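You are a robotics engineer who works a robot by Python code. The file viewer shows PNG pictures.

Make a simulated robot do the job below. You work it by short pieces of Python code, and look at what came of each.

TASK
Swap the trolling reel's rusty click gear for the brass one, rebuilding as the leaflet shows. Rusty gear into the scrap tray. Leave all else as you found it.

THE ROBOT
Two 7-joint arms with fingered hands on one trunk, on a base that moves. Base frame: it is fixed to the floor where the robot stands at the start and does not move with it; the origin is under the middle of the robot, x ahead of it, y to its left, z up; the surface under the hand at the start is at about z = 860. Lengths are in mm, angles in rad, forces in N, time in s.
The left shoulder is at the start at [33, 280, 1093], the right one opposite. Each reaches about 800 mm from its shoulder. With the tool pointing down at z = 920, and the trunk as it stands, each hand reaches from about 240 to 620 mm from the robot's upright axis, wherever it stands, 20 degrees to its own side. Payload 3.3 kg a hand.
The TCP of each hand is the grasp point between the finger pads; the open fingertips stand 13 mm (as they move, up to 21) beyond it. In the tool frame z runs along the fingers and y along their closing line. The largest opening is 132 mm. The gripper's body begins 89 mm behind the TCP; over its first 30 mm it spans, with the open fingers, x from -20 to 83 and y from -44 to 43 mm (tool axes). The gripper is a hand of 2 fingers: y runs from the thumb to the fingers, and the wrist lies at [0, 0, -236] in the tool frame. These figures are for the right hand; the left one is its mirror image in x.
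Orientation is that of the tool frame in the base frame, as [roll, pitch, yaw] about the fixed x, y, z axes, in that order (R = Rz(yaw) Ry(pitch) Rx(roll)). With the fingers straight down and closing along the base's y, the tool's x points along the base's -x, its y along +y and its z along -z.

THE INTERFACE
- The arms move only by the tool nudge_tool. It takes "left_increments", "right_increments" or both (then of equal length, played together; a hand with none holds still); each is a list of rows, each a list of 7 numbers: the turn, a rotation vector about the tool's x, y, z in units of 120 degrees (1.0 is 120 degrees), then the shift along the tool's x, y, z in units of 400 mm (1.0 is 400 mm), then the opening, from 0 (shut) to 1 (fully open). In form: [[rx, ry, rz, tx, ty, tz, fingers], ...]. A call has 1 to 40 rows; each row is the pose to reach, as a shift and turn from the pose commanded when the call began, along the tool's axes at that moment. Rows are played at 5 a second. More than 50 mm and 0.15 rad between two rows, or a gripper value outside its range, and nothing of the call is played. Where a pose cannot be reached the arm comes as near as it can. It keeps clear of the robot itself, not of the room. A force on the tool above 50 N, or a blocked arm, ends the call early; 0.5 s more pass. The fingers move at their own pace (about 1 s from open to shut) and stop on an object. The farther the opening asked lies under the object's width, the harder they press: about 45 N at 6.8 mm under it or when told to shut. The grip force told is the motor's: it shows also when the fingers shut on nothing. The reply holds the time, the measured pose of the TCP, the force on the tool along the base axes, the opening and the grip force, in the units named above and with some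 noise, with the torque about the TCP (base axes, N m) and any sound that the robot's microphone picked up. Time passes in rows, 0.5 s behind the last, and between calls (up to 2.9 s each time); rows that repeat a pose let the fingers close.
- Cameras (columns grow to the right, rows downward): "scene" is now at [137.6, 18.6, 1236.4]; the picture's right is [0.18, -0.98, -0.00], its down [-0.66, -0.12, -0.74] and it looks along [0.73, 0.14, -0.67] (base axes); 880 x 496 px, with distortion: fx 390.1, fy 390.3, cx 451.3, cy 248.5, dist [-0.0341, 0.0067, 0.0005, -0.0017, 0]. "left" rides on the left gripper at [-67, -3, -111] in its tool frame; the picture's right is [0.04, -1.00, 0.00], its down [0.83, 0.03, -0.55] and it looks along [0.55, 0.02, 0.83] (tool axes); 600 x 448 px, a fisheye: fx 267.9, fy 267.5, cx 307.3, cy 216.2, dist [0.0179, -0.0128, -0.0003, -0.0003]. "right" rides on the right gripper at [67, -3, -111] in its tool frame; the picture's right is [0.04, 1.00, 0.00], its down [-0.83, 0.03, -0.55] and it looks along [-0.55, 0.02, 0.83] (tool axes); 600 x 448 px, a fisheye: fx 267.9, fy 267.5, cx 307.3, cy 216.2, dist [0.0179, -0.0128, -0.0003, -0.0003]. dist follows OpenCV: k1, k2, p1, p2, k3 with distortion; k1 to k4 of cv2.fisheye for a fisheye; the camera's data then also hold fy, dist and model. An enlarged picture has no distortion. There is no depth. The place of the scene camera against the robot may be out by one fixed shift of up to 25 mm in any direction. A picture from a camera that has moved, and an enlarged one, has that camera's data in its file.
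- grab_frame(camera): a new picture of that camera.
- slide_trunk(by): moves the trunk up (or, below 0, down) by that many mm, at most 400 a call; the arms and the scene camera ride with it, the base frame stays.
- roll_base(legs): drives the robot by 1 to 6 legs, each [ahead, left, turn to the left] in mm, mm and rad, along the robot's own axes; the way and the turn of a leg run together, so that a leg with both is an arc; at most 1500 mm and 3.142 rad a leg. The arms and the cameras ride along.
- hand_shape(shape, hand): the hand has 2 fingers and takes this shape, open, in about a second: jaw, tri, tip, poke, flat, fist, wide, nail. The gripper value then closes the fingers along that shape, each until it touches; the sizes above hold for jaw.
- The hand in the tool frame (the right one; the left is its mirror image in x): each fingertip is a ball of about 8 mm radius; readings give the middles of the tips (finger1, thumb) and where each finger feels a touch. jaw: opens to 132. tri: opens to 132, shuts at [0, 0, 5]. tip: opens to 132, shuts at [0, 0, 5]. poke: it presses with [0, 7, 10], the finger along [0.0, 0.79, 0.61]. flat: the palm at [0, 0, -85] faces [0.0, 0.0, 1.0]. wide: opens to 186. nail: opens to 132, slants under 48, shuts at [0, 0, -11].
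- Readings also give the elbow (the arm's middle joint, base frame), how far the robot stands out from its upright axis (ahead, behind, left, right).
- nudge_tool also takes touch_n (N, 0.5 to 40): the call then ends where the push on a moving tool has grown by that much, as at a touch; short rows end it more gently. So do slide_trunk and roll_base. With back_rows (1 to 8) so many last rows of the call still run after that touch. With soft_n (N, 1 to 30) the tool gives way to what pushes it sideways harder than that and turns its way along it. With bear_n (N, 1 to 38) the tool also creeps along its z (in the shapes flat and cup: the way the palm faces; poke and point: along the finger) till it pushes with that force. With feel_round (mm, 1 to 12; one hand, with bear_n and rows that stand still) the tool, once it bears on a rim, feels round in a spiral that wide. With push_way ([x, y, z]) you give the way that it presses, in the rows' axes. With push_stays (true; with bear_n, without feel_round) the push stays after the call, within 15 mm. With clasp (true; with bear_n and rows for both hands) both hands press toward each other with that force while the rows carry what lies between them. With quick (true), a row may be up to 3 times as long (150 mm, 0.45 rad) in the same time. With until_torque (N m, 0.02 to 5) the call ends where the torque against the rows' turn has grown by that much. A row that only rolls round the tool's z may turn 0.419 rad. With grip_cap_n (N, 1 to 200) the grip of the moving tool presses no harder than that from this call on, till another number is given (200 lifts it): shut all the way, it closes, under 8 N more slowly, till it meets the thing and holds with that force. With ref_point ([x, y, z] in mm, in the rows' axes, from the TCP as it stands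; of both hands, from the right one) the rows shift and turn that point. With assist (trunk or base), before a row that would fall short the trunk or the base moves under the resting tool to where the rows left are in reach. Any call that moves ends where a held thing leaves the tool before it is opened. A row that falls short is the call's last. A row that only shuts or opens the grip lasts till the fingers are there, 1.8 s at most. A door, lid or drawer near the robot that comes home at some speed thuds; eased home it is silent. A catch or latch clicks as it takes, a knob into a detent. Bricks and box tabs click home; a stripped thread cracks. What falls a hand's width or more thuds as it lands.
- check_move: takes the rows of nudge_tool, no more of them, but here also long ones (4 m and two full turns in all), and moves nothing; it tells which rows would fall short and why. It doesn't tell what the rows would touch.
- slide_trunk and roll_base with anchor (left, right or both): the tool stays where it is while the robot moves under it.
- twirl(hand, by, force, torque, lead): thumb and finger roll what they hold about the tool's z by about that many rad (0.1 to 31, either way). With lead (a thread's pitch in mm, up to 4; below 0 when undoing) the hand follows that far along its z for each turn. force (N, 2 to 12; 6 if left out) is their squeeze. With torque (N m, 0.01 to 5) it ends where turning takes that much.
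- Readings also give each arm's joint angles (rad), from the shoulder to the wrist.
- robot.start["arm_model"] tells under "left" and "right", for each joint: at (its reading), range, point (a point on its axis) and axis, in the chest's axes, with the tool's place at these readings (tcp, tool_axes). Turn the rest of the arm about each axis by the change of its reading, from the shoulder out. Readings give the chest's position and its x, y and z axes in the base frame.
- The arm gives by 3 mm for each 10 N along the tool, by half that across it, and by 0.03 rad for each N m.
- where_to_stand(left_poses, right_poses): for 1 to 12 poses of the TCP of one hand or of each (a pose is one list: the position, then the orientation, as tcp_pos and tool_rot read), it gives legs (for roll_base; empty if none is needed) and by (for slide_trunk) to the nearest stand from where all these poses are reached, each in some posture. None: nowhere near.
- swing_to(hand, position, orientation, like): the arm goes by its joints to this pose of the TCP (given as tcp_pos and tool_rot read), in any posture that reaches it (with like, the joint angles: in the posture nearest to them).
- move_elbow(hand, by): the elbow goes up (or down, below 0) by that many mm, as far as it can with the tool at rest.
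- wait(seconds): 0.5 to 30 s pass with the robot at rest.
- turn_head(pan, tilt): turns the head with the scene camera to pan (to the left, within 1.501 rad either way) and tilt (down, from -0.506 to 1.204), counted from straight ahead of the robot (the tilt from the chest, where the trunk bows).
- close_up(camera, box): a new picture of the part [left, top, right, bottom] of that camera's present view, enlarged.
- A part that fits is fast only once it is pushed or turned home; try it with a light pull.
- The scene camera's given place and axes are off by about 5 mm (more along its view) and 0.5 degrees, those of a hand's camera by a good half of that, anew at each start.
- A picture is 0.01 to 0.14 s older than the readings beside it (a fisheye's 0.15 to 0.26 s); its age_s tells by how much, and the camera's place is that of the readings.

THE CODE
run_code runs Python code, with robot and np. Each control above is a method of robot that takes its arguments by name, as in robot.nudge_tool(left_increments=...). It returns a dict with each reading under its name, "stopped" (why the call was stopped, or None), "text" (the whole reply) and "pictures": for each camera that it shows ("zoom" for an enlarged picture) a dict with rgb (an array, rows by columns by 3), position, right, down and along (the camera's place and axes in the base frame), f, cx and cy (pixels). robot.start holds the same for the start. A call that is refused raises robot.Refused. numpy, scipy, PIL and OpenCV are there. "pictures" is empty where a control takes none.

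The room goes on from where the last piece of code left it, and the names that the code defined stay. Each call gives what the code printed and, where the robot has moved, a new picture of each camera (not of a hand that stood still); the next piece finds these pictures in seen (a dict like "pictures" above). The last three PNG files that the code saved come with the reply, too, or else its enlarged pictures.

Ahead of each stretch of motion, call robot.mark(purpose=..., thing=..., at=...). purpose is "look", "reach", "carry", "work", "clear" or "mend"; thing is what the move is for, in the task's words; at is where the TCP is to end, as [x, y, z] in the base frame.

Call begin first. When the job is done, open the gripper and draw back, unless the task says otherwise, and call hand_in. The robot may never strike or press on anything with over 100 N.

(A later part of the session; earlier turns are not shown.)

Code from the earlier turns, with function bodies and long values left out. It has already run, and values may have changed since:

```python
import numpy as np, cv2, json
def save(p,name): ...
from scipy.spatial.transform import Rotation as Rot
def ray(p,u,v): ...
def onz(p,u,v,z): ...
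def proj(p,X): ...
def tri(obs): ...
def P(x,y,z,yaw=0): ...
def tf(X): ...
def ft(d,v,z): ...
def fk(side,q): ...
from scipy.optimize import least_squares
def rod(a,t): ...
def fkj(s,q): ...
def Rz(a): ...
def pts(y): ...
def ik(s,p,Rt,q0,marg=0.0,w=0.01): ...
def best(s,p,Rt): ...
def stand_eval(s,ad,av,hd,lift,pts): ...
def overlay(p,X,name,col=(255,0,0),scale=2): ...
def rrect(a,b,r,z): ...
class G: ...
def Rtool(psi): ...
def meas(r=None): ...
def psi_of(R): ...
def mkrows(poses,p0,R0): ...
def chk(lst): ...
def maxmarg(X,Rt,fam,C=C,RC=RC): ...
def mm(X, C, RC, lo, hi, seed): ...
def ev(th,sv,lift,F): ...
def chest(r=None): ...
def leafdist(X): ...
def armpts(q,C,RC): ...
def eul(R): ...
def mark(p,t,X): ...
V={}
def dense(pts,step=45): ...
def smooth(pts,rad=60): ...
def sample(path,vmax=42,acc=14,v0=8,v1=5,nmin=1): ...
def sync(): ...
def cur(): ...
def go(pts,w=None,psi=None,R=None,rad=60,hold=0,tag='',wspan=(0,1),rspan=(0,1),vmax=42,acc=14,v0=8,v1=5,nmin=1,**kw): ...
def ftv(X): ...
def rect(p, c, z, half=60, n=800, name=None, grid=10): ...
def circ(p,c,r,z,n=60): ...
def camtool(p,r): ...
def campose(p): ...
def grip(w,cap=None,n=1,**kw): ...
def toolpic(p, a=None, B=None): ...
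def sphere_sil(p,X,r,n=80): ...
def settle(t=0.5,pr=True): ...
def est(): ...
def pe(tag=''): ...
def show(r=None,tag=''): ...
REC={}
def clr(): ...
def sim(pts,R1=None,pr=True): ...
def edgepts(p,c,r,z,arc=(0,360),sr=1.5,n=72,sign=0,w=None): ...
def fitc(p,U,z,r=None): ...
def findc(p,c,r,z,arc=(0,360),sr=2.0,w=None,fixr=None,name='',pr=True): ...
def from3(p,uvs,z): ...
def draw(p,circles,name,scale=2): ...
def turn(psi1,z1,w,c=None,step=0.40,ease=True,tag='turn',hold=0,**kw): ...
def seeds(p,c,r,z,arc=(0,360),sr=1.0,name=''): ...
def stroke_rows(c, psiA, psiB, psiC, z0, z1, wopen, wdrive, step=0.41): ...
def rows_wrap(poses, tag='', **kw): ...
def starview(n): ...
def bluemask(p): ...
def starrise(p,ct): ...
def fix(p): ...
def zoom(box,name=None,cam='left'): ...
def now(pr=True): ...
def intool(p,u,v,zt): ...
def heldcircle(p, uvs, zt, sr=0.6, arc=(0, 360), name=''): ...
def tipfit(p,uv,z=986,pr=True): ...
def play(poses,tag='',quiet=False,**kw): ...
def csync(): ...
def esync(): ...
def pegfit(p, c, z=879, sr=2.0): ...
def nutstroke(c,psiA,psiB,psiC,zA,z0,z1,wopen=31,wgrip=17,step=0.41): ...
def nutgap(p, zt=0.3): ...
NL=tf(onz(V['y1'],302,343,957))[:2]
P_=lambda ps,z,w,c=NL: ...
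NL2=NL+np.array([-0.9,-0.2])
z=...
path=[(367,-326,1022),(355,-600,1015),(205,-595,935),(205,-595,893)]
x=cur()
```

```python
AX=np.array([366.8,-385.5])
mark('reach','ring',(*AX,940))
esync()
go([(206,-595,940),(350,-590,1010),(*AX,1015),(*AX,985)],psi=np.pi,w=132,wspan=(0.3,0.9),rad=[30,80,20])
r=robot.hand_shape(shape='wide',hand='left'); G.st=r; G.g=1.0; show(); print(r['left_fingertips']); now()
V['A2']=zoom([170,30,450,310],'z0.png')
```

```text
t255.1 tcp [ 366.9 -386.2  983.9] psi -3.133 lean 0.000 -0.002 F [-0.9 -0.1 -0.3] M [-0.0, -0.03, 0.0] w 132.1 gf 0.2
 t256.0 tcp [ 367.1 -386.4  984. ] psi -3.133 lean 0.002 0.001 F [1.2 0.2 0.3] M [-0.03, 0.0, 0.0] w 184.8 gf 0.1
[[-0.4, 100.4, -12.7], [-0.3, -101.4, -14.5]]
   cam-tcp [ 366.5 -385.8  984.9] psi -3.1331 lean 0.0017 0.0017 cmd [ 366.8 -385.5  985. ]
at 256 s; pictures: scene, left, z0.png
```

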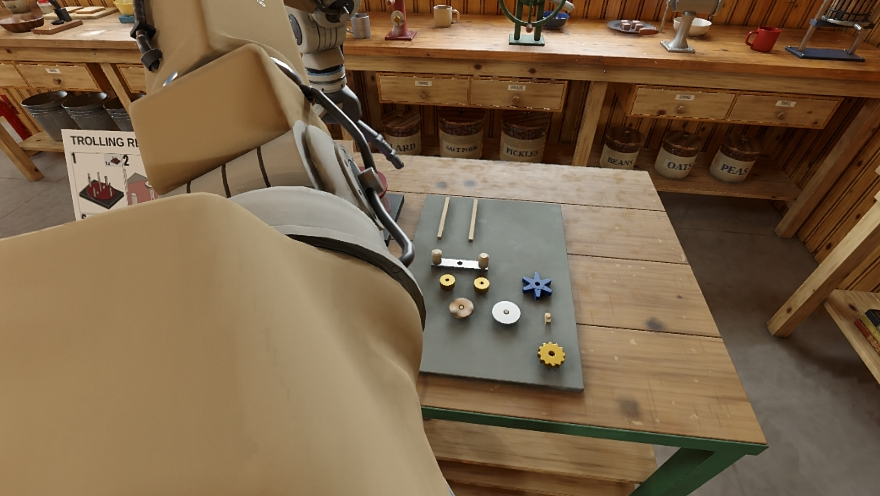

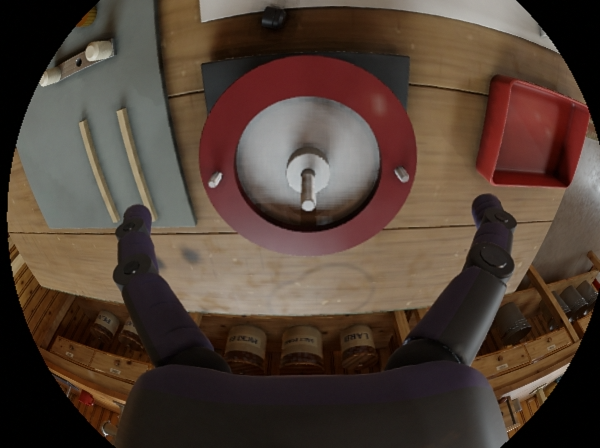

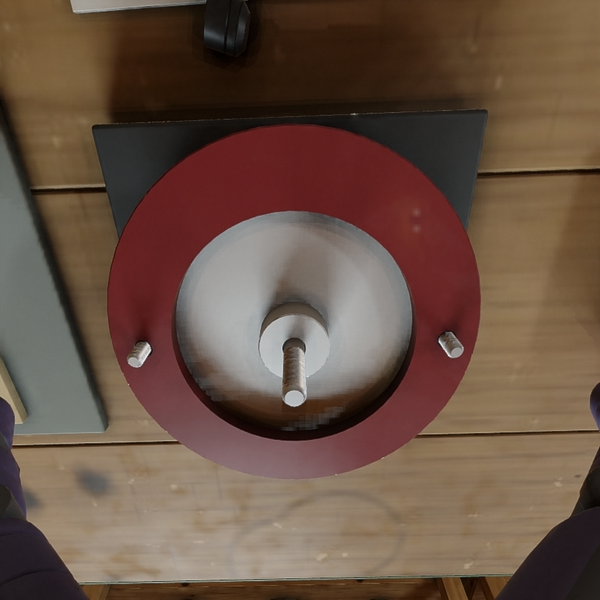

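```python
def go(pts,w=None,psi=None,R=None,rad=60,hold=0,tag='',wspan=(0,1),rspan=(0,1),vmax=42,acc=14,v0=8,v1=5,nmin=1,**kw):
    p0,R0=G.cmd; R1=R if R is not None else (Rtool(psi) if psi is not None else R0)
    rv=Rot.from_matrix(R0.T@R1).as_rotvec(); nmin=max(nmin,int(np.ceil(np.linalg.norm(rv)/0.135/(rspan[1]-rspan[0])))+(rspan!=(0,1)))
    X=sample(smooth([tf(p0)]+list(pts),rad),vmax,acc,v0,v1,nmin); n=len(X); g1=G.g if w is None else w/G.W
    poses=[]
    for i,x in enumerate(X):
        t=(i+1)/n; a=np.clip((t-wspan[0])/(wspan[1]-wspan[0]),0,1); b=np.clip((t-rspan[0])/(rspan[1]-rspan[0]),0,1)
        poses.append((ft(*x),R0@Rot.from_rotvec(rv*b).as_matrix(),G.g+(g1-G.g)*a))
    poses+=[poses[-1]]*hold
    return play(poses,tag,**kw)
def grip(w,cap=None,n=1,**kw):
    if cap: kw['grip_cap_n']=cap
    return play([(G.cmd[0],G.cmd[1],w/G.W)]*n,'grip',**kw)
G.W=186.
cr,rr,_=findc(V['A2'],AX,71.3,944,sr=2.5,name='ring'); ct=tipfit(V['A2'],(294,398))
sR=tf(onz(V['A2'],133,360,955.5)); sL=tf(onz(V['A2'],456,350,955.5)); print(sR,sL,np.arctan2(sL[0]-sR[0],sL[1]-sR[1]))
V['A3']=zoom([195,155,245,205],'z0.png'); V['A4']=zoom([375,150,425,200],'z1.png')
csync()
go([(*cr,948)],psi=np.pi,w=154,vmax=12,wspan=(0,0.7),hold=1); print(G.st['left_fingertips'])
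```

```text
circle ring z 944 c [366.78, -385.54] r 71.28 res 0.13 n 67
   circle tip z 986 c [366.47, -385.6] r 2.98 res 0.07 n 72
[ 366.5 -445.4  955.5] [ 366.3 -325.8  955.5] -0.0020049224160834313
 t257.4 tcp [ 365.2 -384.6  948. ] psi -3.133 lean 0.002 0.001 F [-0.   0.1 -0.8] M [-0.02, -0.03, 0.0] w 157.2 gf 6.2
[[0.5, 81.3, -0.4], [-0.1, -84.1, -1.5]]
at 257 s; pictures: scene, left, z0.png, z1.png
```

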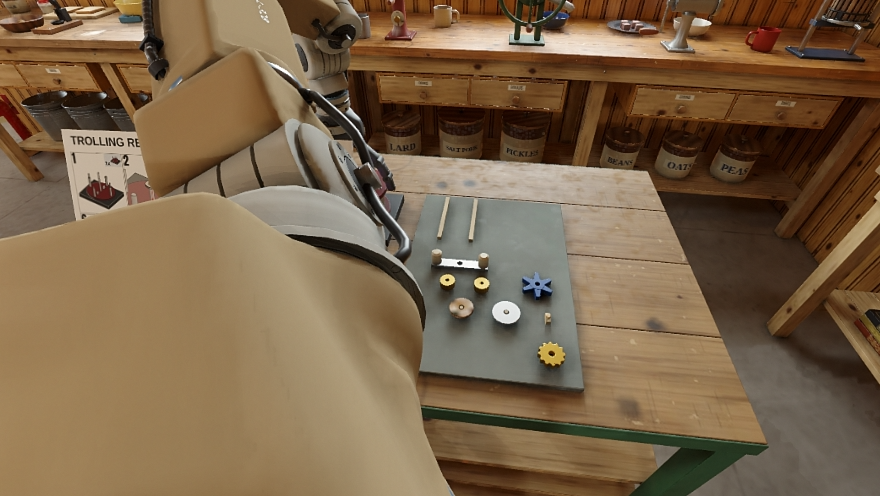

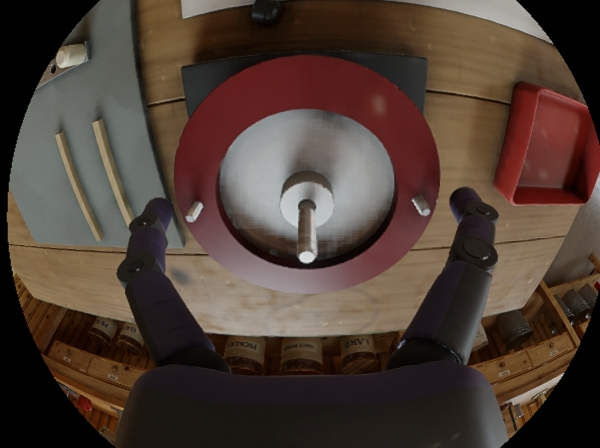

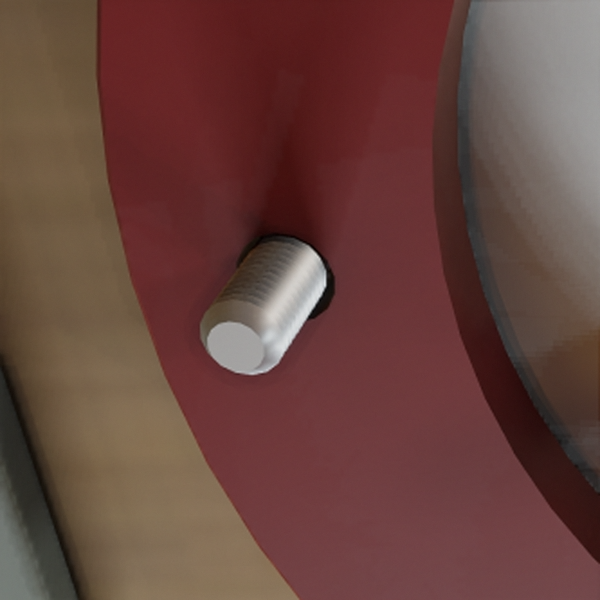

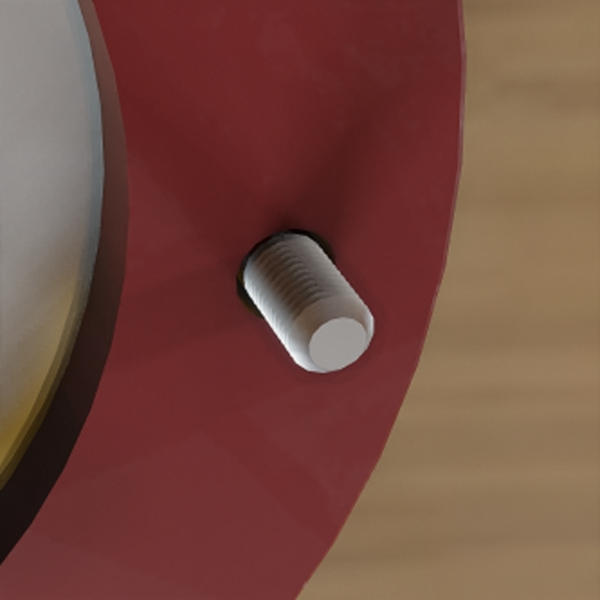

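```python
settle(); V['B2']=zoom([160,30,460,330])
cr,rr,_=findc(V['B2'],AX,71.3,944,sr=2.5,name='ring'); csync()
go([(*cr,943.0)],psi=np.pi,vmax=3,nmin=2,quiet=True)
mark('carry','ring',(380,-595,884))
grip(130,cap=12,n=3); settle(); REC['ring_on']=pe(); print(G.st['left_fingertips'])
V['ring_grip']=zoom([150,30,470,350],'z0.png'); V['ring_grip_full']=G.pic
```

```text
t257.9 tcp [ 365.3 -384.6  948.1] psi -3.133 lean 0.002 0.001 F [0.1 0.1 0.2] M [-0.0, -0.02, -0.01] w 152.1 gf 0.1
   cam-tcp [ 366.8 -385.   946.9] psi -3.1331 lean 0.0024 0.0009 cmd [ 366.8 -385.5  948. ]
   circle ring z 944 c [366.57, -385.29] r 70.60 res 0.11 n 65
grip t259.7 tcp [ 365.1 -385.8  944. ] psi -3.133 lean 0.002 0.001 F [ 0.1 -0.5  0.8] M [0.04, -0.03, -0.01] w 140.5 gf 12.3
   > left_touch: [[-0.2, 70.9, 0.6], [0.0, -72.2, 1.2]]
 t260.2 tcp [ 365.1 -385.8  944. ] psi -3.133 lean 0.002 0.001 F [ 0.2 -0.5  2.5] M [0.01, -0.01, 0.0] w 140.1 gf 11.9
   > left_touch: [[0.1, 72.1, 1.1], [-0.7, -72.3, 0.3]]
   cam-tcp [ 367.1 -385.8  945.3] psi -3.1331 lean 0.0043 0.0014 cmd [ 366.6 -385.3  943. ]
   est  [ 366.1 -385.8  944.6] psi -3.133 lean 0.003 0.001 cmd [ 366.6 -385.3  943. ] tips [[0.0, 77.9, 3.3], [0.2, -79.2, 1.9]]
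[[0.0, 77.9, 3.3], [0.2, -79.2, 1.9]]
at 260 s; pictures: scene, left, z0.png
```

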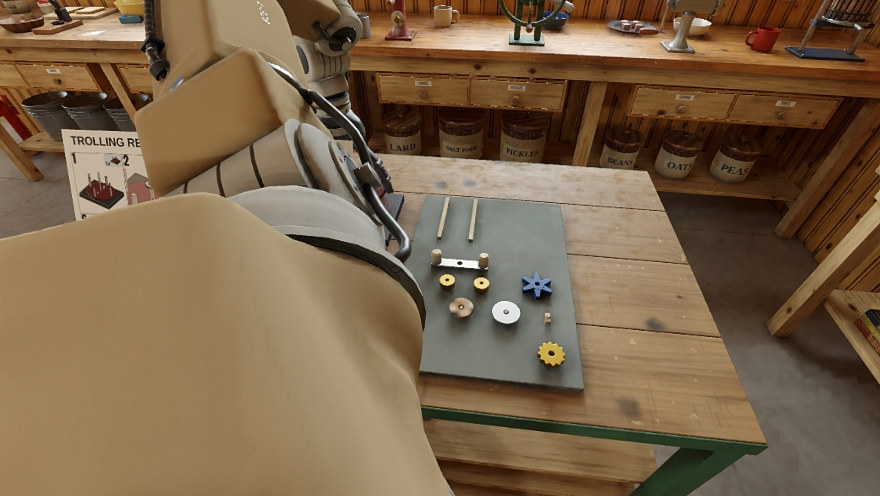

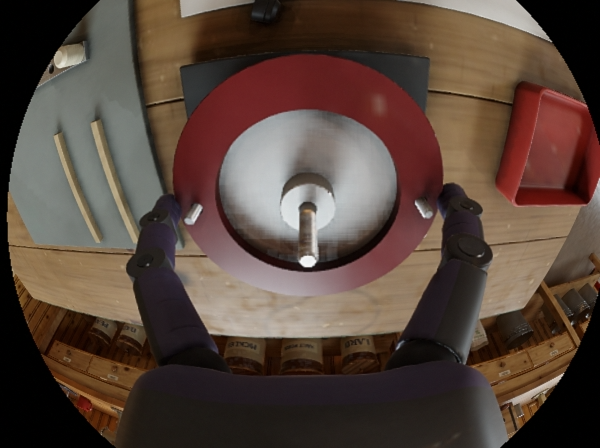

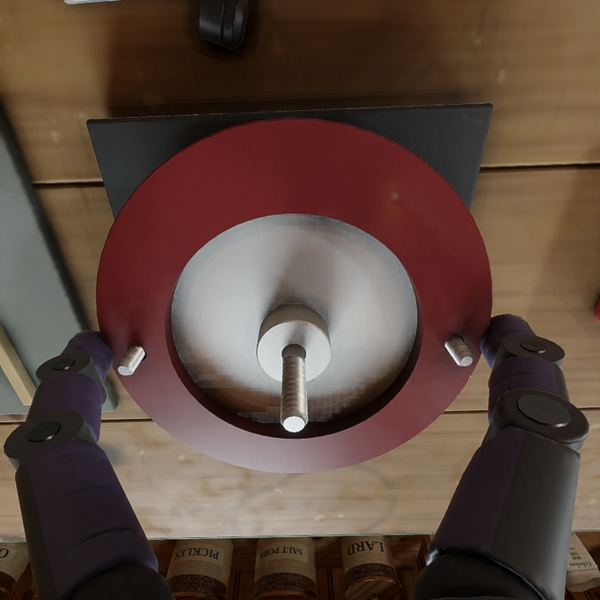

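```python
x=cur(); go([(x[0],x[1],x[2]+18)],vmax=3,v0=1.5,v1=3,acc=1,touch_n=10); settle()
V['ring_up']=zoom([150,30,470,350],'z0.png')
```

```text
t262.2 tcp [ 366.  -385.2  961.3] psi -3.133 lean 0.002 0.001 F [ 0.7 -1.2 -2.2] M [0.01, 0.02, -0.01] w 138.6 gf 11.6
   > left_touch: [[0.1, 70.8, 2.2], [0.4, -73.5, 4.0]]
 t262.7 tcp [ 366.1 -385.2  961.1] psi -3.133 lean -0.000 0.001 F [-0.3 -0.2 -2.1] M [0.03, 0.01, -0.03] w 138.6 gf 12.3
   > left_touch: [[-0.1, 71.0, 2.9], [-0.4, -73.4, 2.2]]
   cam-tcp [ 366.4 -385.3  962.8] psi -3.1333 lean 0.0007 0.0018 cmd [ 366.6 -385.3  961. ]
at 263 s; pictures: scene, left, z0.png
```

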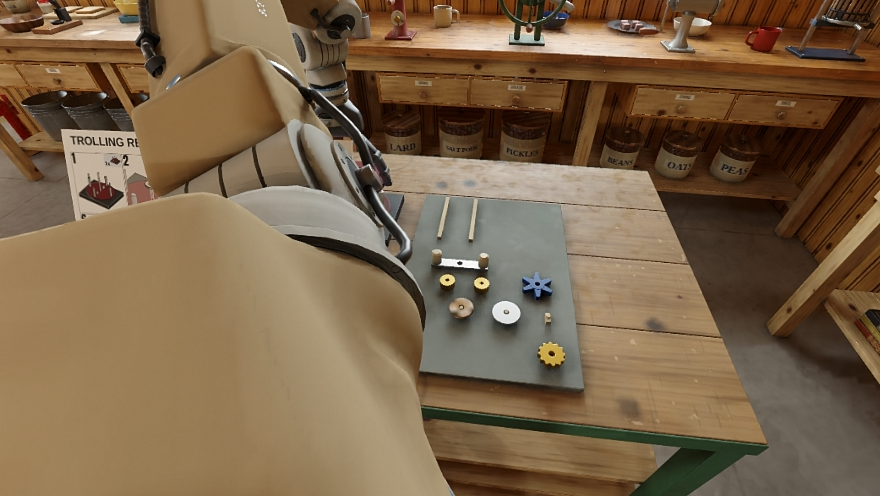

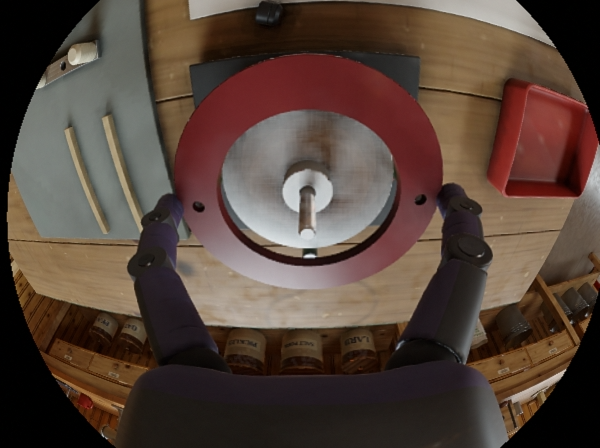

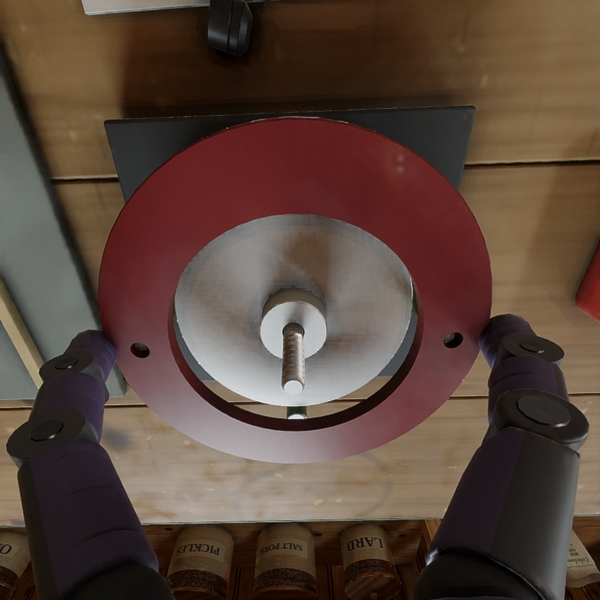

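```python
go([(366.6,-385.3,1016),(382,-595,1012),(382,-595,896)],rad=[20,50],vmax=36,v0=5,v1=4)
zoom([150,30,470,350],'z1.png')
go([(382,-595,876)],vmax=2.5,v0=2.5,v1=2.5,touch_n=4); REC['ring_mat']=pe()
zoom([150,30,470,350],'z0.png');
```

```text
t263.7 tcp [ 367.1 -384.4  980.4] psi -3.133 lean -0.000 0.001 F [-0.   0.1  0.5] M [-0.01, 0.05, 0.0] w 129.4 gf 0.1
   > stopped in row 3 (left hand): the held thing left the tool; the commanded pose is now the measured one
Traceback (most recent call last):
  File "code89", line 4, in <module>
    go([(382,-595,876)],vmax=2.5,v0=2.5,v1=2.5,touch_n=4); REC['ring_mat']=pe()
    ~~^^^^^^^^^^^^^^^^^^^^^^^^^^^^^^^^^^^^^^^^^^^^^^^^^^^
  File "code86", line 11, in go
    return play(poses,tag,**kw)
  File "code70", line 4, in play
    r=robot.nudge_tool(left_increments=rows,**kw); G.st=r; G.g=poses[-1][2]
Refused: the rows must be a list of 1 to 40 entries
at 264 s; pictures: scene, left, z1.png
```

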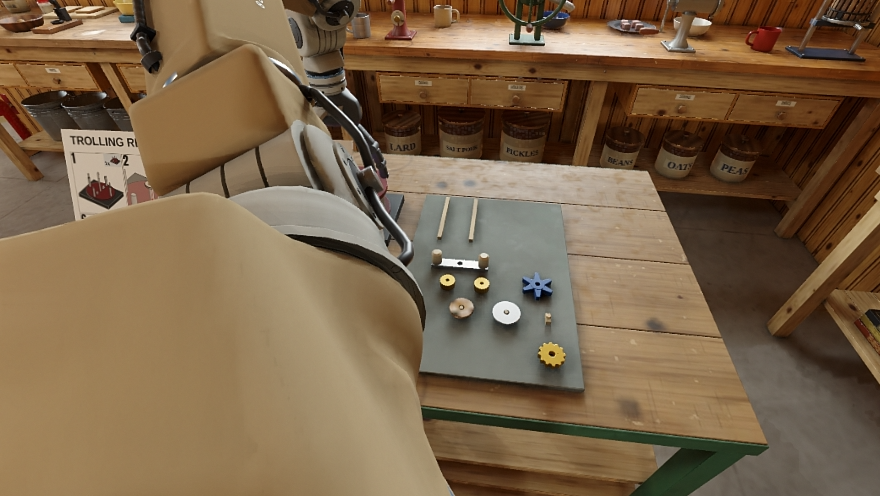

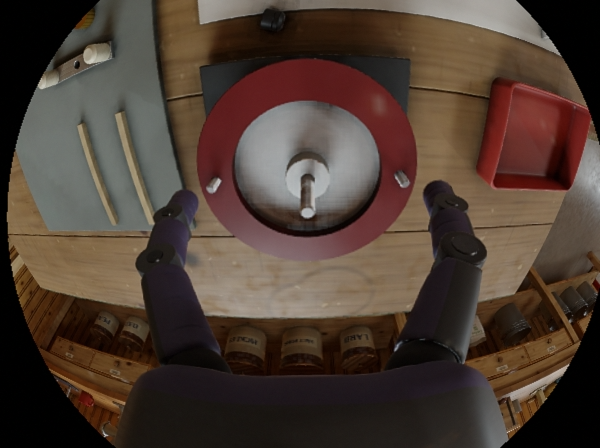

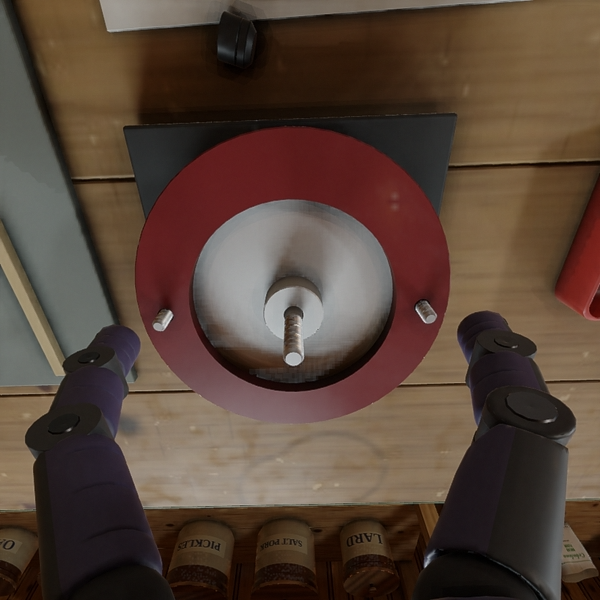

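```python
mark('mend','ring',(*AX,939.5))
settle(pr=False); V['C2']=zoom([160,30,460,330]); cr,rr,_=findc(V['C2'],AX,71.3,944,sr=2.5,name='ring'); csync(); now()
go([(*cr,939.3)],psi=np.pi,w=156,wspan=(0,0.4),vmax=10,hold=1); pe()
grip(130,cap=10,n=3); pe()
x=cur(); go([(x[0],x[1],x[2]+6)],vmax=2,v0=1.5,v1=2,hold=2); pe(); settle(1.5)
V['ring_up']=zoom([150,30,470,350],'z0.png')
```

```text
circle ring z 944 c [365.93, -384.42] r 70.46 res 0.13 n 64
   cam-tcp [ 365.8 -384.   979.5] psi -3.1324 lean 0.0003 0.0016 cmd [ 365.8 -384.   979.5]
 t265.6 tcp [ 366.4 -385.3  940.2] psi -3.131 lean 0.001 0.002 F [-0.   0.4 -0.6] M [0.01, -0.05, 0.0] w 155.0 gf 0.0
   est  [ 366.7 -385.4  939.9] psi -3.132 lean 0.002 0.002 cmd [ 365.9 -384.4  939.3] tips [[0.1, 85.9, -2.2], [0.0, -85.0, -2.5]]
grip t266.8 tcp [ 365.8 -386.1  940.9] psi -3.131 lean 0.001 0.003 F [-0.  -0.   0.8] M [0.1, 0.01, -0.04] w 142.0 gf 10.2
   > left_touch: [[0.2, 72.4, -3.1], [-0.5, -72.7, -1.6]]
   est  [ 366.2 -385.4  941.1] psi -3.131 lean 0.003 0.003 cmd [ 365.9 -384.4  939.3] tips [[-0.1, 79.7, 0.7], [0.2, -79.1, 3.3]]
 t268.1 tcp [ 366.2 -386.1  945.8] psi -3.133 lean 0.002 -0.003 F [ 0.4 -0.3 -1.5] M [-0.01, 0.03, 0.0] w 141.3 gf 10.4
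   > left_touch: [[-0.1, 71.8, -2.0], [0.3, -71.9, -1.1]]
   est  [ 366.1 -385.4  946. ] psi -3.132 lean 0.002 -0.000 cmd [ 365.9 -384.4  945.3] tips [[-0.1, 79.7, 0.7], [-0.4, -77.1, 2.6]]
 t269.6 tcp [ 366.1 -386.1  945.7] psi -3.133 lean 0.002 -0.003 F [-0.1 -0.  -2. ] M [-0.01, -0.03, 0.0] w 141.3 gf 10.5
   > left_touch: [[-0.5, 71.5, -1.5], [0.2, -72.1, -1.4]]
   cam-tcp [ 365.9 -384.7  946.2] psi -3.1315 lean 0.0011 0.0018 cmd [ 365.9 -384.4  945.3]
at 270 s; pictures: scene, left, z0.png
```

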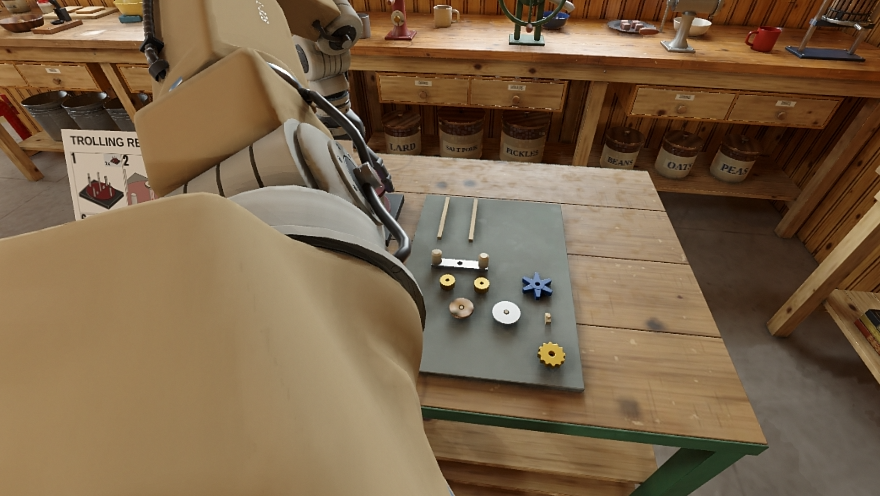

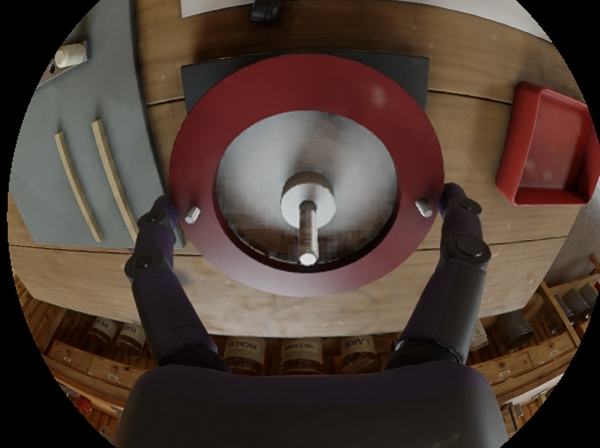

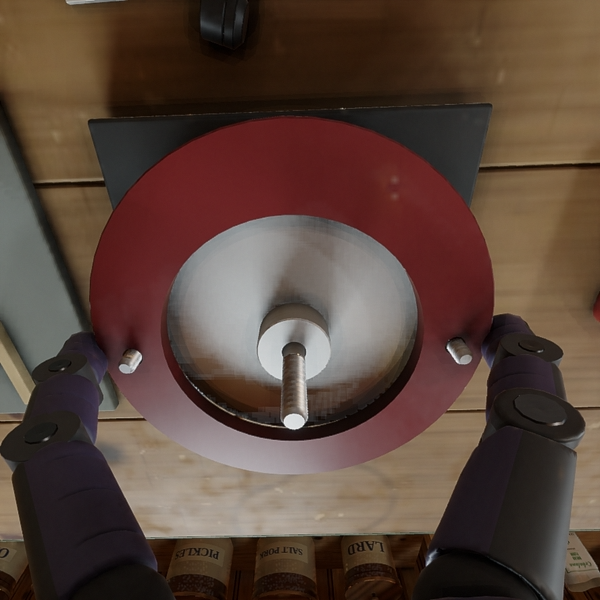

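```python
def ringpose(p,z0=None):
    # fit the held ring's top face (outer and inner edge) in the tool frame: centre, height, tilt
    t,R=campose(p); zw=t[2]+1.5 if z0 is None else z0
    c,r,U=findc(p,tf(t)[:2],71.3,zw,sr=2.5,pr=False)
    q=toolpic(p); rays=np.array([ray(q,u,v)[1] for u,v in U]); o=q['position']
    def f(x):
        n=np.array([x[3],0,1.]); n/=np.linalg.norm(n); c=x[:3]
        X=o+rays*(((c-o)@n)/(rays@n))[:,None]; return np.linalg.norm(X-c,axis=1)-71.5
    s=least_squares(f,[0,0,-1,0],loss='soft_l1',f_scale=0.1); print('   ring in tool',np.round(s.x,3).tolist(),'res %.2f'%np.median(abs(s.fun))); return s.x
ringpose(V['ring_grip']); a=V['ring_up']; ringpose(a); settle(2.0); b=zoom([150,30,470,350]); ringpose(b)
```

```text
ring in tool [0.583, -0.085, 1.393, -0.003] res 0.12
   ring in tool [0.219, 0.72, -0.971, -0.023] res 0.14
 t271.6 tcp [ 366.1 -386.1  945.7] psi -3.133 lean 0.002 -0.003 F [-0.1 -0.  -1.9] M [-0.02, 0.0, 0.0] w 141.3 gf 10.4
   > left_touch: [[-0.5, 72.0, -2.7], [-0.7, -71.6, -0.6]]
   cam-tcp [ 365.9 -384.7  946.2] psi -3.1315 lean 0.0012 0.0018 cmd [ 365.9 -384.4  945.3]
   ring in tool [0.176, 0.782, -0.979, -0.025] res 0.15
at 272 s; pictures: scene, 415_zoom.png
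```

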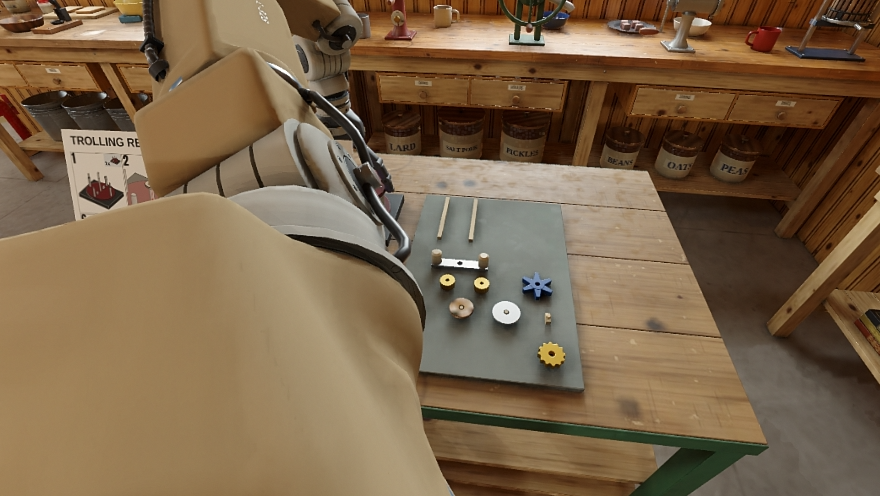

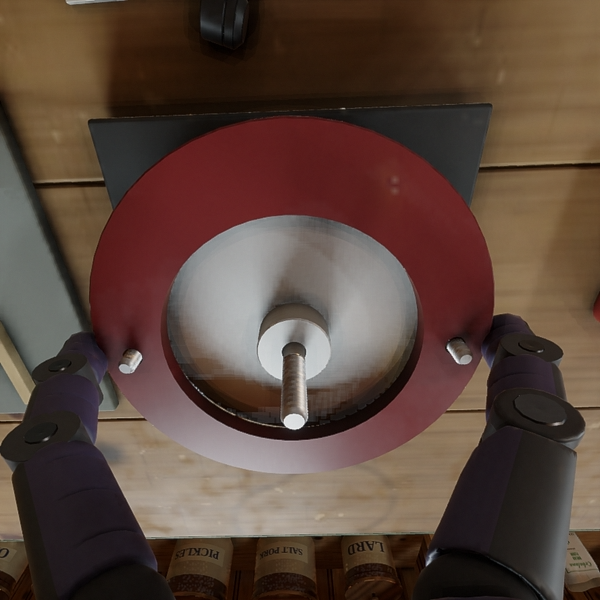

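```python
mark('carry','ring',(382,-595,884))
x=cur(); r=go([(x[0],x[1],1001)],vmax=7,v0=2,v1=3,acc=1)
if not r['stopped']:
    now(); b=zoom([150,30,470,350],'z0.png'); rp=ringpose(b)
```

```text
t274.4 tcp [ 365.7 -386.4 1002.6] psi -3.133 lean 0.002 -0.003 F [ 0.1 -0.3 -2.6] M [-0.0, -0.03, 0.01] w 141.0 gf 10.1
   > left_touch: [[0.7, 71.8, -0.8], [0.0, -71.7, 0.5]]
   cam-tcp [ 366.1 -386.5 1002.8] psi -3.1317 lean 0.0014 0.0015 cmd [ 365.9 -384.4 1001. ]
   ring in tool [0.247, 0.783, 0.4, -0.025] res 0.18
at 274 s; pictures: scene, left, z0.png
```

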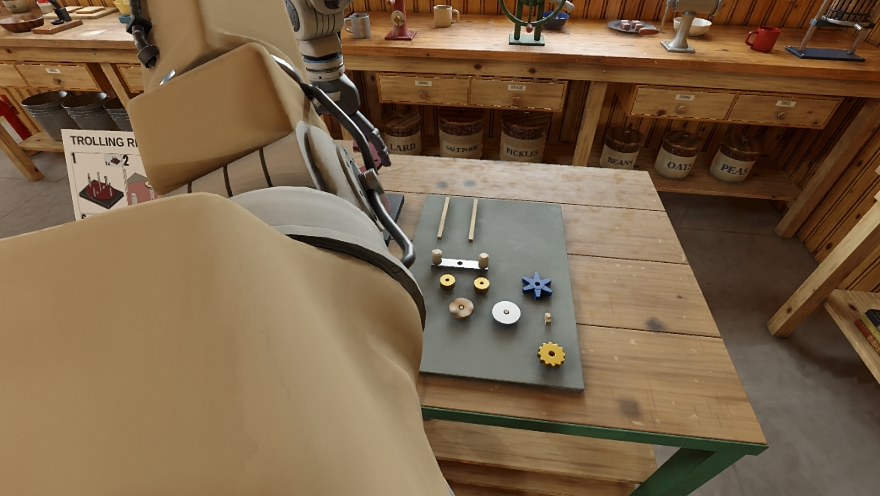

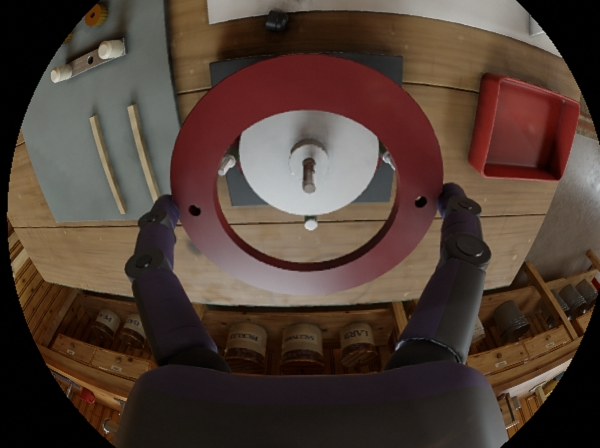

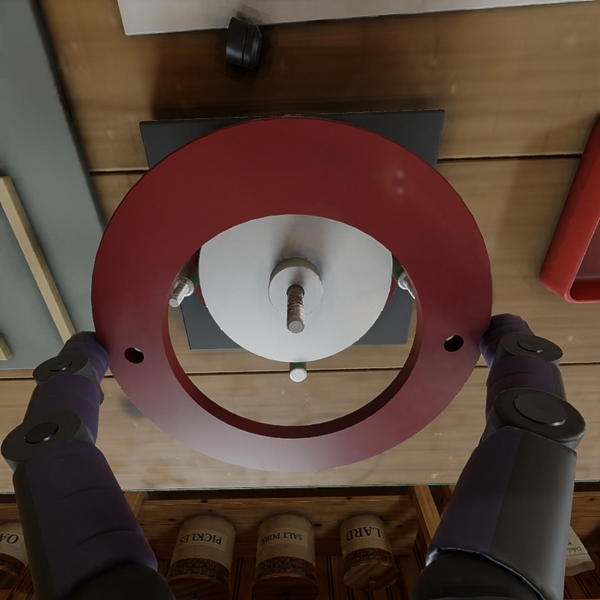

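```python
G.cmd=(ft(365.9,-386.3,1002.5),G.cmd[1])
X=sample(smooth([cur(),(378,-560,1004),(382,-595,960),(382,-595,885.5)],[50,40]),46,20,12,5); print(len(X),X.round())
r=play([(ft(*x),G.cmd[1],G.g) for x in X],'ring'); pe()
b=zoom([150,30,470,350],'z0.png')
```

```text
9 [[ 367. -405. 1003.]
 [ 370. -439. 1003.]
 [ 372. -480. 1003.]
 [ 375. -521. 1003.]
 [ 378. -561.  995.]
 [ 381. -587.  965.]
 [ 382. -595.  926.]
 [ 382. -595.  898.]
 [ 382. -595.  886.]]
ring t276.6 tcp [ 385.2 -594.6  885.6] psi -3.132 lean 0.000 -0.001 F [-0.2 -0.3 -1.4] M [0.03, 0.02, 0.0] w 140.1 gf 9.9
   > left_touch: [[0.0, 71.7, 0.3], [0.1, -72.1, -0.1]]
   est  [ 384.4 -593.8  885.1] psi -3.132 lean 0.000 0.002 cmd [ 382.  -595.   885.5] tips [[0.3, 77.3, 3.2], [-0.4, -77.1, 2.6]]
at 277 s; pictures: scene, left, z0.png
```

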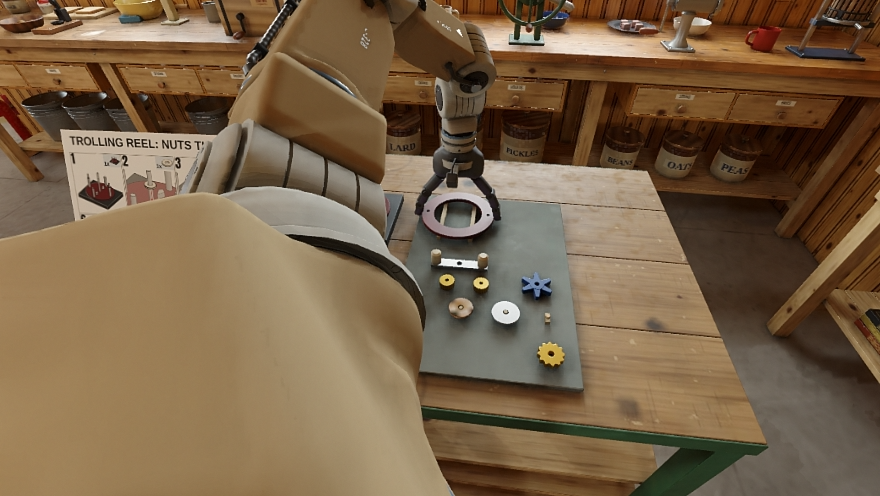

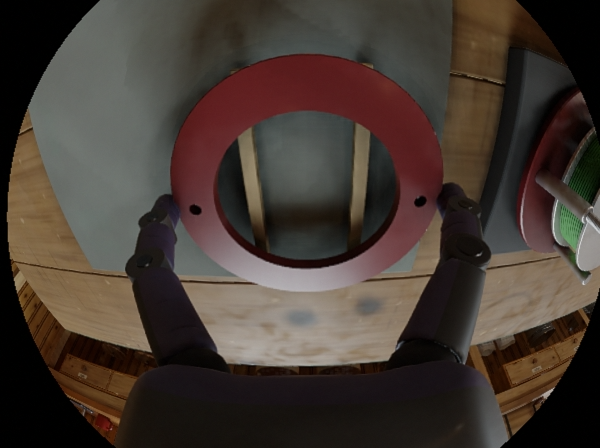

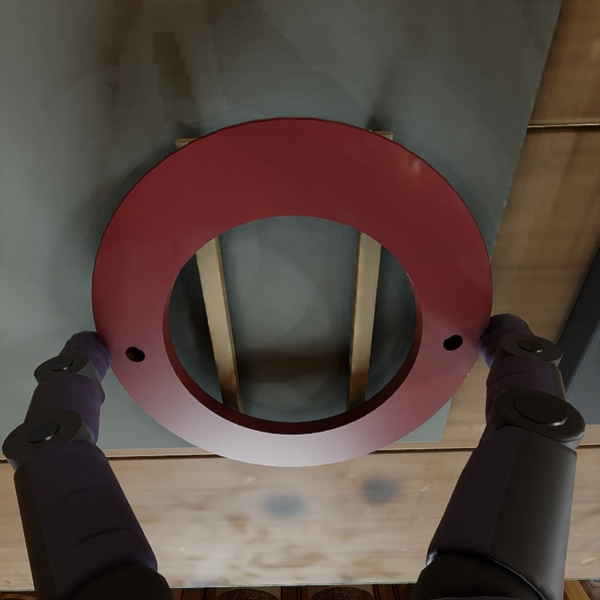

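```python
x=cur(); go([(x[0],x[1],879)],vmax=1.6,v0=1.6,v1=1.6,touch_n=3); REC['ring_mat']=pe()
mark('clear','ring',(384,-594,930))
grip(160,n=2); settle(); V['ring_mat']=zoom([150,30,470,350],'z0.png'); ringpose(V['ring_mat'],884.5)
V['D3']=zoom([480,60,600,300],'z1.png')
```

```text
t277.8 tcp [ 384.2 -594.4  884.6] psi -3.133 lean 0.002 -0.001 F [ 0.5 -0.5 -0.9] M [0.03, -0.01, 0.06] w 139.5 gf 10.0
   > left_touch: [[0.4, 71.8, -0.5], [0.1, -72.5, 0.4]]
   > stopped in row 3 (left hand): the force on the tool changed by as much as was asked; the commanded pose now lies on the row's line, as far along as the tool got
   est  [ 384.1 -594.1  884.4] psi -3.132 lean 0.002 0.001 cmd [ 384.2 -594.4  884.6] tips [[0.3, 77.3, 3.2], [0.8, -79.2, 2.1]]
grip t279.9 tcp [ 383.6 -593.9  886.1] psi -3.133 lean 0.002 -0.003 F [ 0.1 -0.2  0.3] M [-0.0, 0.01, 0.02] w 160.0 gf 0.0
 t280.4 tcp [ 383.5 -594.2  885.6] psi -3.133 lean 0.002 -0.003 F [-0.   0.   0.2] M [-0.0, -0.02, -0.01] w 160.0 gf 0.2
   cam-tcp [ 383.4 -594.2  883.4] psi -3.1324 lean 0.0003 0.0016 cmd [ 384.2 -594.4  884.6]
   ring in tool [1.042, 0.563, 0.371, -0.01] res 0.12
at 280 s; pictures: scene, left, z0.png, z1.png
```

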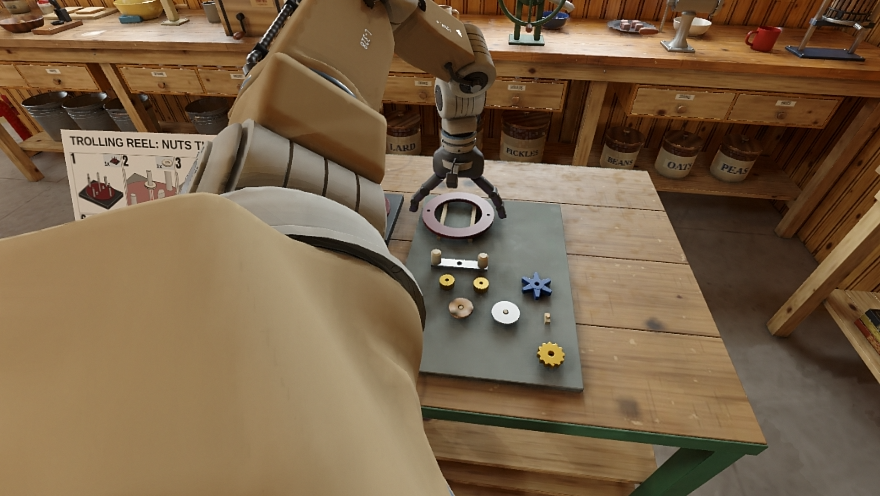

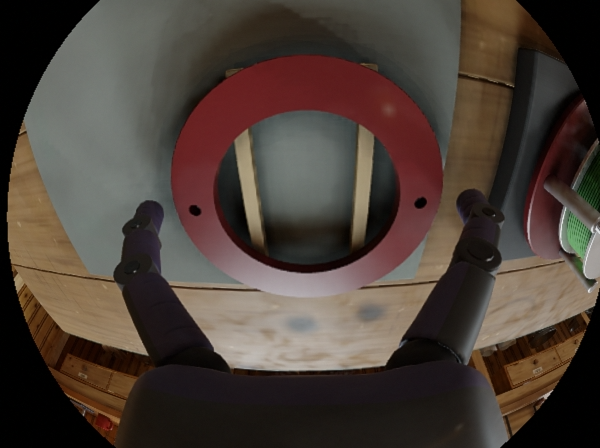

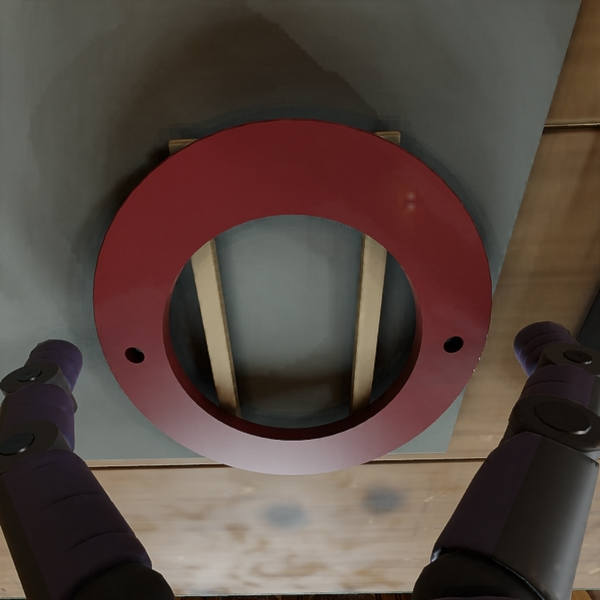

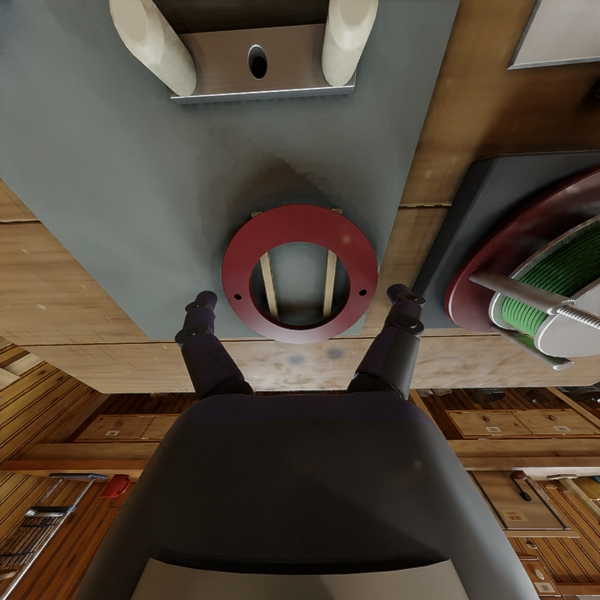

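```python
mark('reach','spool',(*AX,930))
esync()
go([(384,-594,950),(372,-500,1015),(*AX,1015),(*AX,985)],psi=1.25*np.pi,w=134,wspan=(0.3,1),rad=[40,60,20],rspan=(0.2,0.95))
r=robot.hand_shape(shape='jaw',hand='left'); G.st=r; G.g=1.0; G.W=132.; show(); now()
V['E2']=zoom([190,50,430,290],'z0.png')
```

```text
t282.8 tcp [ 364.6 -385.1  986.1] psi -2.352 lean 0.007 -0.002 F [ 0.8 -0.1 -0.7] M [-0.02, -0.04, 0.0] w 133.4 gf 0.1
 t283.7 tcp [ 364.6 -385.3  985.9] psi -2.350 lean 0.003 -0.003 F [-0.2  0.4 -0.3] M [0.0, -0.02, 0.04] w 129.5 gf 0.0
   cam-tcp [ 365.  -384.2  985.9] psi -2.3506 lean 0.0018 0.0006 cmd [ 366.8 -385.5  985. ]
at 284 s; pictures: scene, left, z0.png
```

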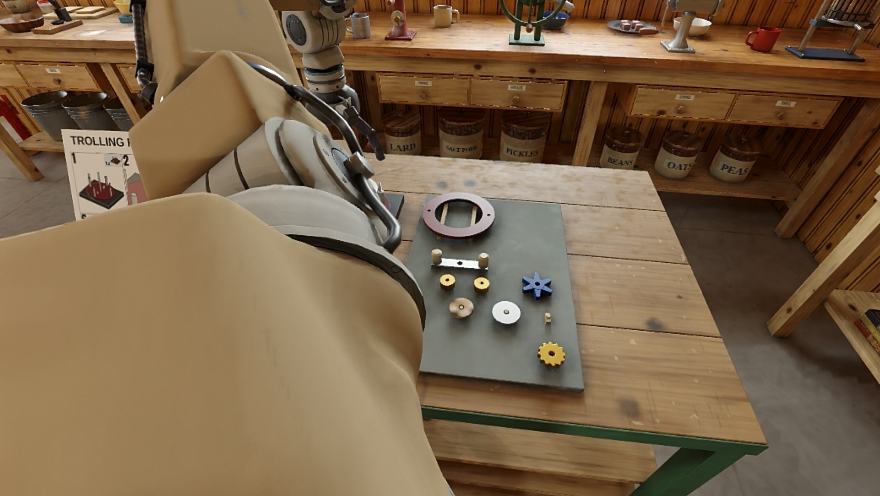

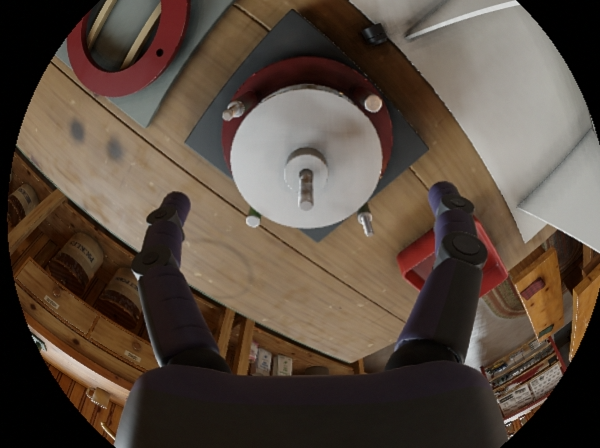

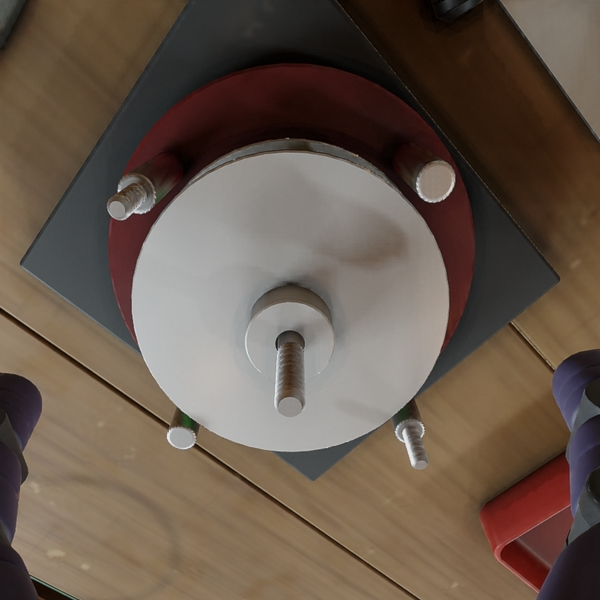

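```python
p=V['E2']; ct=tipfit(p,(290,406))
c,r=from3(p,[(290,152),(133,300),(449,300),(290,451)],934); c,r,U=findc(p,c,r,934,sr=1,name='flange')
for z in (928,931,934,937): print(z,fitc(p,U,z)[:2])
c,r=from3(p,[(290,303),(246,344),(334,344),(262,372)],947); c,r,Uh=findc(p,c,r,947,sr=0.6,name='hub',arc=(120,330))
for z in (944,947,950): print(z,fitc(p,Uh,z)[:2])
for z in (895,900,905,910): print('lower flange near edge',z,np.linalg.norm(tf(onz(p,288,139,z))[:2]-ct))
print('pillars',tf(onz(p,435,182,937.5)),tf(onz(p,181,438,937.5)),tf(onz(p,117,209,955.5)),tf(onz(p,420,464,955.5)))
for k,xy in ((V['ring_grip_full'],[(152,217),(470,204)]),(V['i'],[(171,213),(441,203)]),(V['a']['left'],[(163,213),(452,201)])):
    for uv in xy:
        o,d=ray(toolpic(k),*uv); print(o+d*(-11-o[0])/d[0],end=' ')
    print()
```

```text
circle tip z 986 c [366.07, -384.28] r 2.98 res 0.09 n 72
   circle flange z 934 c [366.41, -384.14] r 51.45 res 0.12 n 72
928 (array([ 368.3, -382.4]), np.float64(53.312988493024015))
931 (array([ 367.3, -383.3]), np.float64(52.38230668664217))
934 (array([ 366.4, -384.1]), np.float64(51.45162820043689))
937 (array([ 365.5, -385. ]), np.float64(50.520953300594904))
   circle hub z 947 c [366.75, -383.74] r 13.46 res 0.13 n 72
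944 (array([ 367.8, -382.8]), np.float64(13.72174737826191))
947 (array([ 366.8, -383.7]), np.float64(13.458076019088347))
950 (array([ 365.7, -384.7]), np.float64(13.194398490016408))
lower flange near edge 895 50.10450803619638
lower flange near edge 900 50.58422055113683
lower flange near edge 905 51.06398447938689
lower flange near edge 910 51.543798385298956
pillars [ 306.7 -384.5  937.5] [ 425.1 -384.2  937.5] [ 366.6 -443.7  955.5] [ 366.4 -324.1  955.5]
[-11.   71.  -23.2] [-11.  -74.8 -21.1] 
[-11.   61.6 -20.5] [-11.  -59.7 -19.7] 
[-11.   66.2 -20.2] [-11.  -66.3 -18.2]
at 284 s; pictures: none, as the robot has not moved
```

```python
csync()
go([(366.3,-384.2,926)],w=116,wspan=(0,0.6),vmax=16); pe()
mark('carry','spool',(320,-725,893))
grip(90,cap=14,n=3); REC['spool_on']=pe()
x=cur(); go([(x[0],x[1],x[2]+8)],vmax=2.5,v0=1.5,v1=2.5,hold=2); pe()
V['spool_grip']=zoom([170,50,450,330],'z0.png')
```

```text
t285.2 tcp [ 368.2 -385.1  925.6] psi -2.350 lean 0.003 -0.003 F [-0.5  0.3 -0.4] M [0.05, 0.01, 0.0] w 116.4 gf 0.1
   est  [ 367.1 -385.   925.5] psi -2.350 lean 0.002 -0.002 cmd [ 366.3 -384.2  926. ] tips [[-0.1, 66.8, 5.9], [0.3, -66.8, 4.4]]
grip t286.3 tcp [ 366.5 -385.3  924.8] psi -2.350 lean 0.001 -0.001 F [-0.2  0.1  0. ] M [0.05, 0.02, -0.03] w 93.8 gf 14.4
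   > left_touch: [[-0.4, 51.6, -4.8], [0.5, -50.3, -5.9]]
   est  [ 366.2 -385.   924.7] psi -2.350 lean 0.000 -0.000 cmd [ 366.3 -384.2  926. ] tips [[0.1, 51.8, 6.1], [-0.4, -52.9, 4.6]]
 t287.6 tcp [ 367.7 -385.   931.8] psi -2.350 lean 0.003 0.000 F [-1.7  1.8 -5.3] M [0.06, 0.04, -0.03] w 92.8 gf 14.0
   > left_touch: [[-0.5, 50.1, -3.9], [1.1, -49.7, -4.9]]
   est  [ 366.7 -385.1  931.1] psi -2.350 lean 0.002 0.001 cmd [ 366.3 -384.2  934. ] tips [[0.2, 52.9, 5.9], [-0.4, -55.2, 4.8]]
at 288 s; pictures: scene, left, z0.png
```

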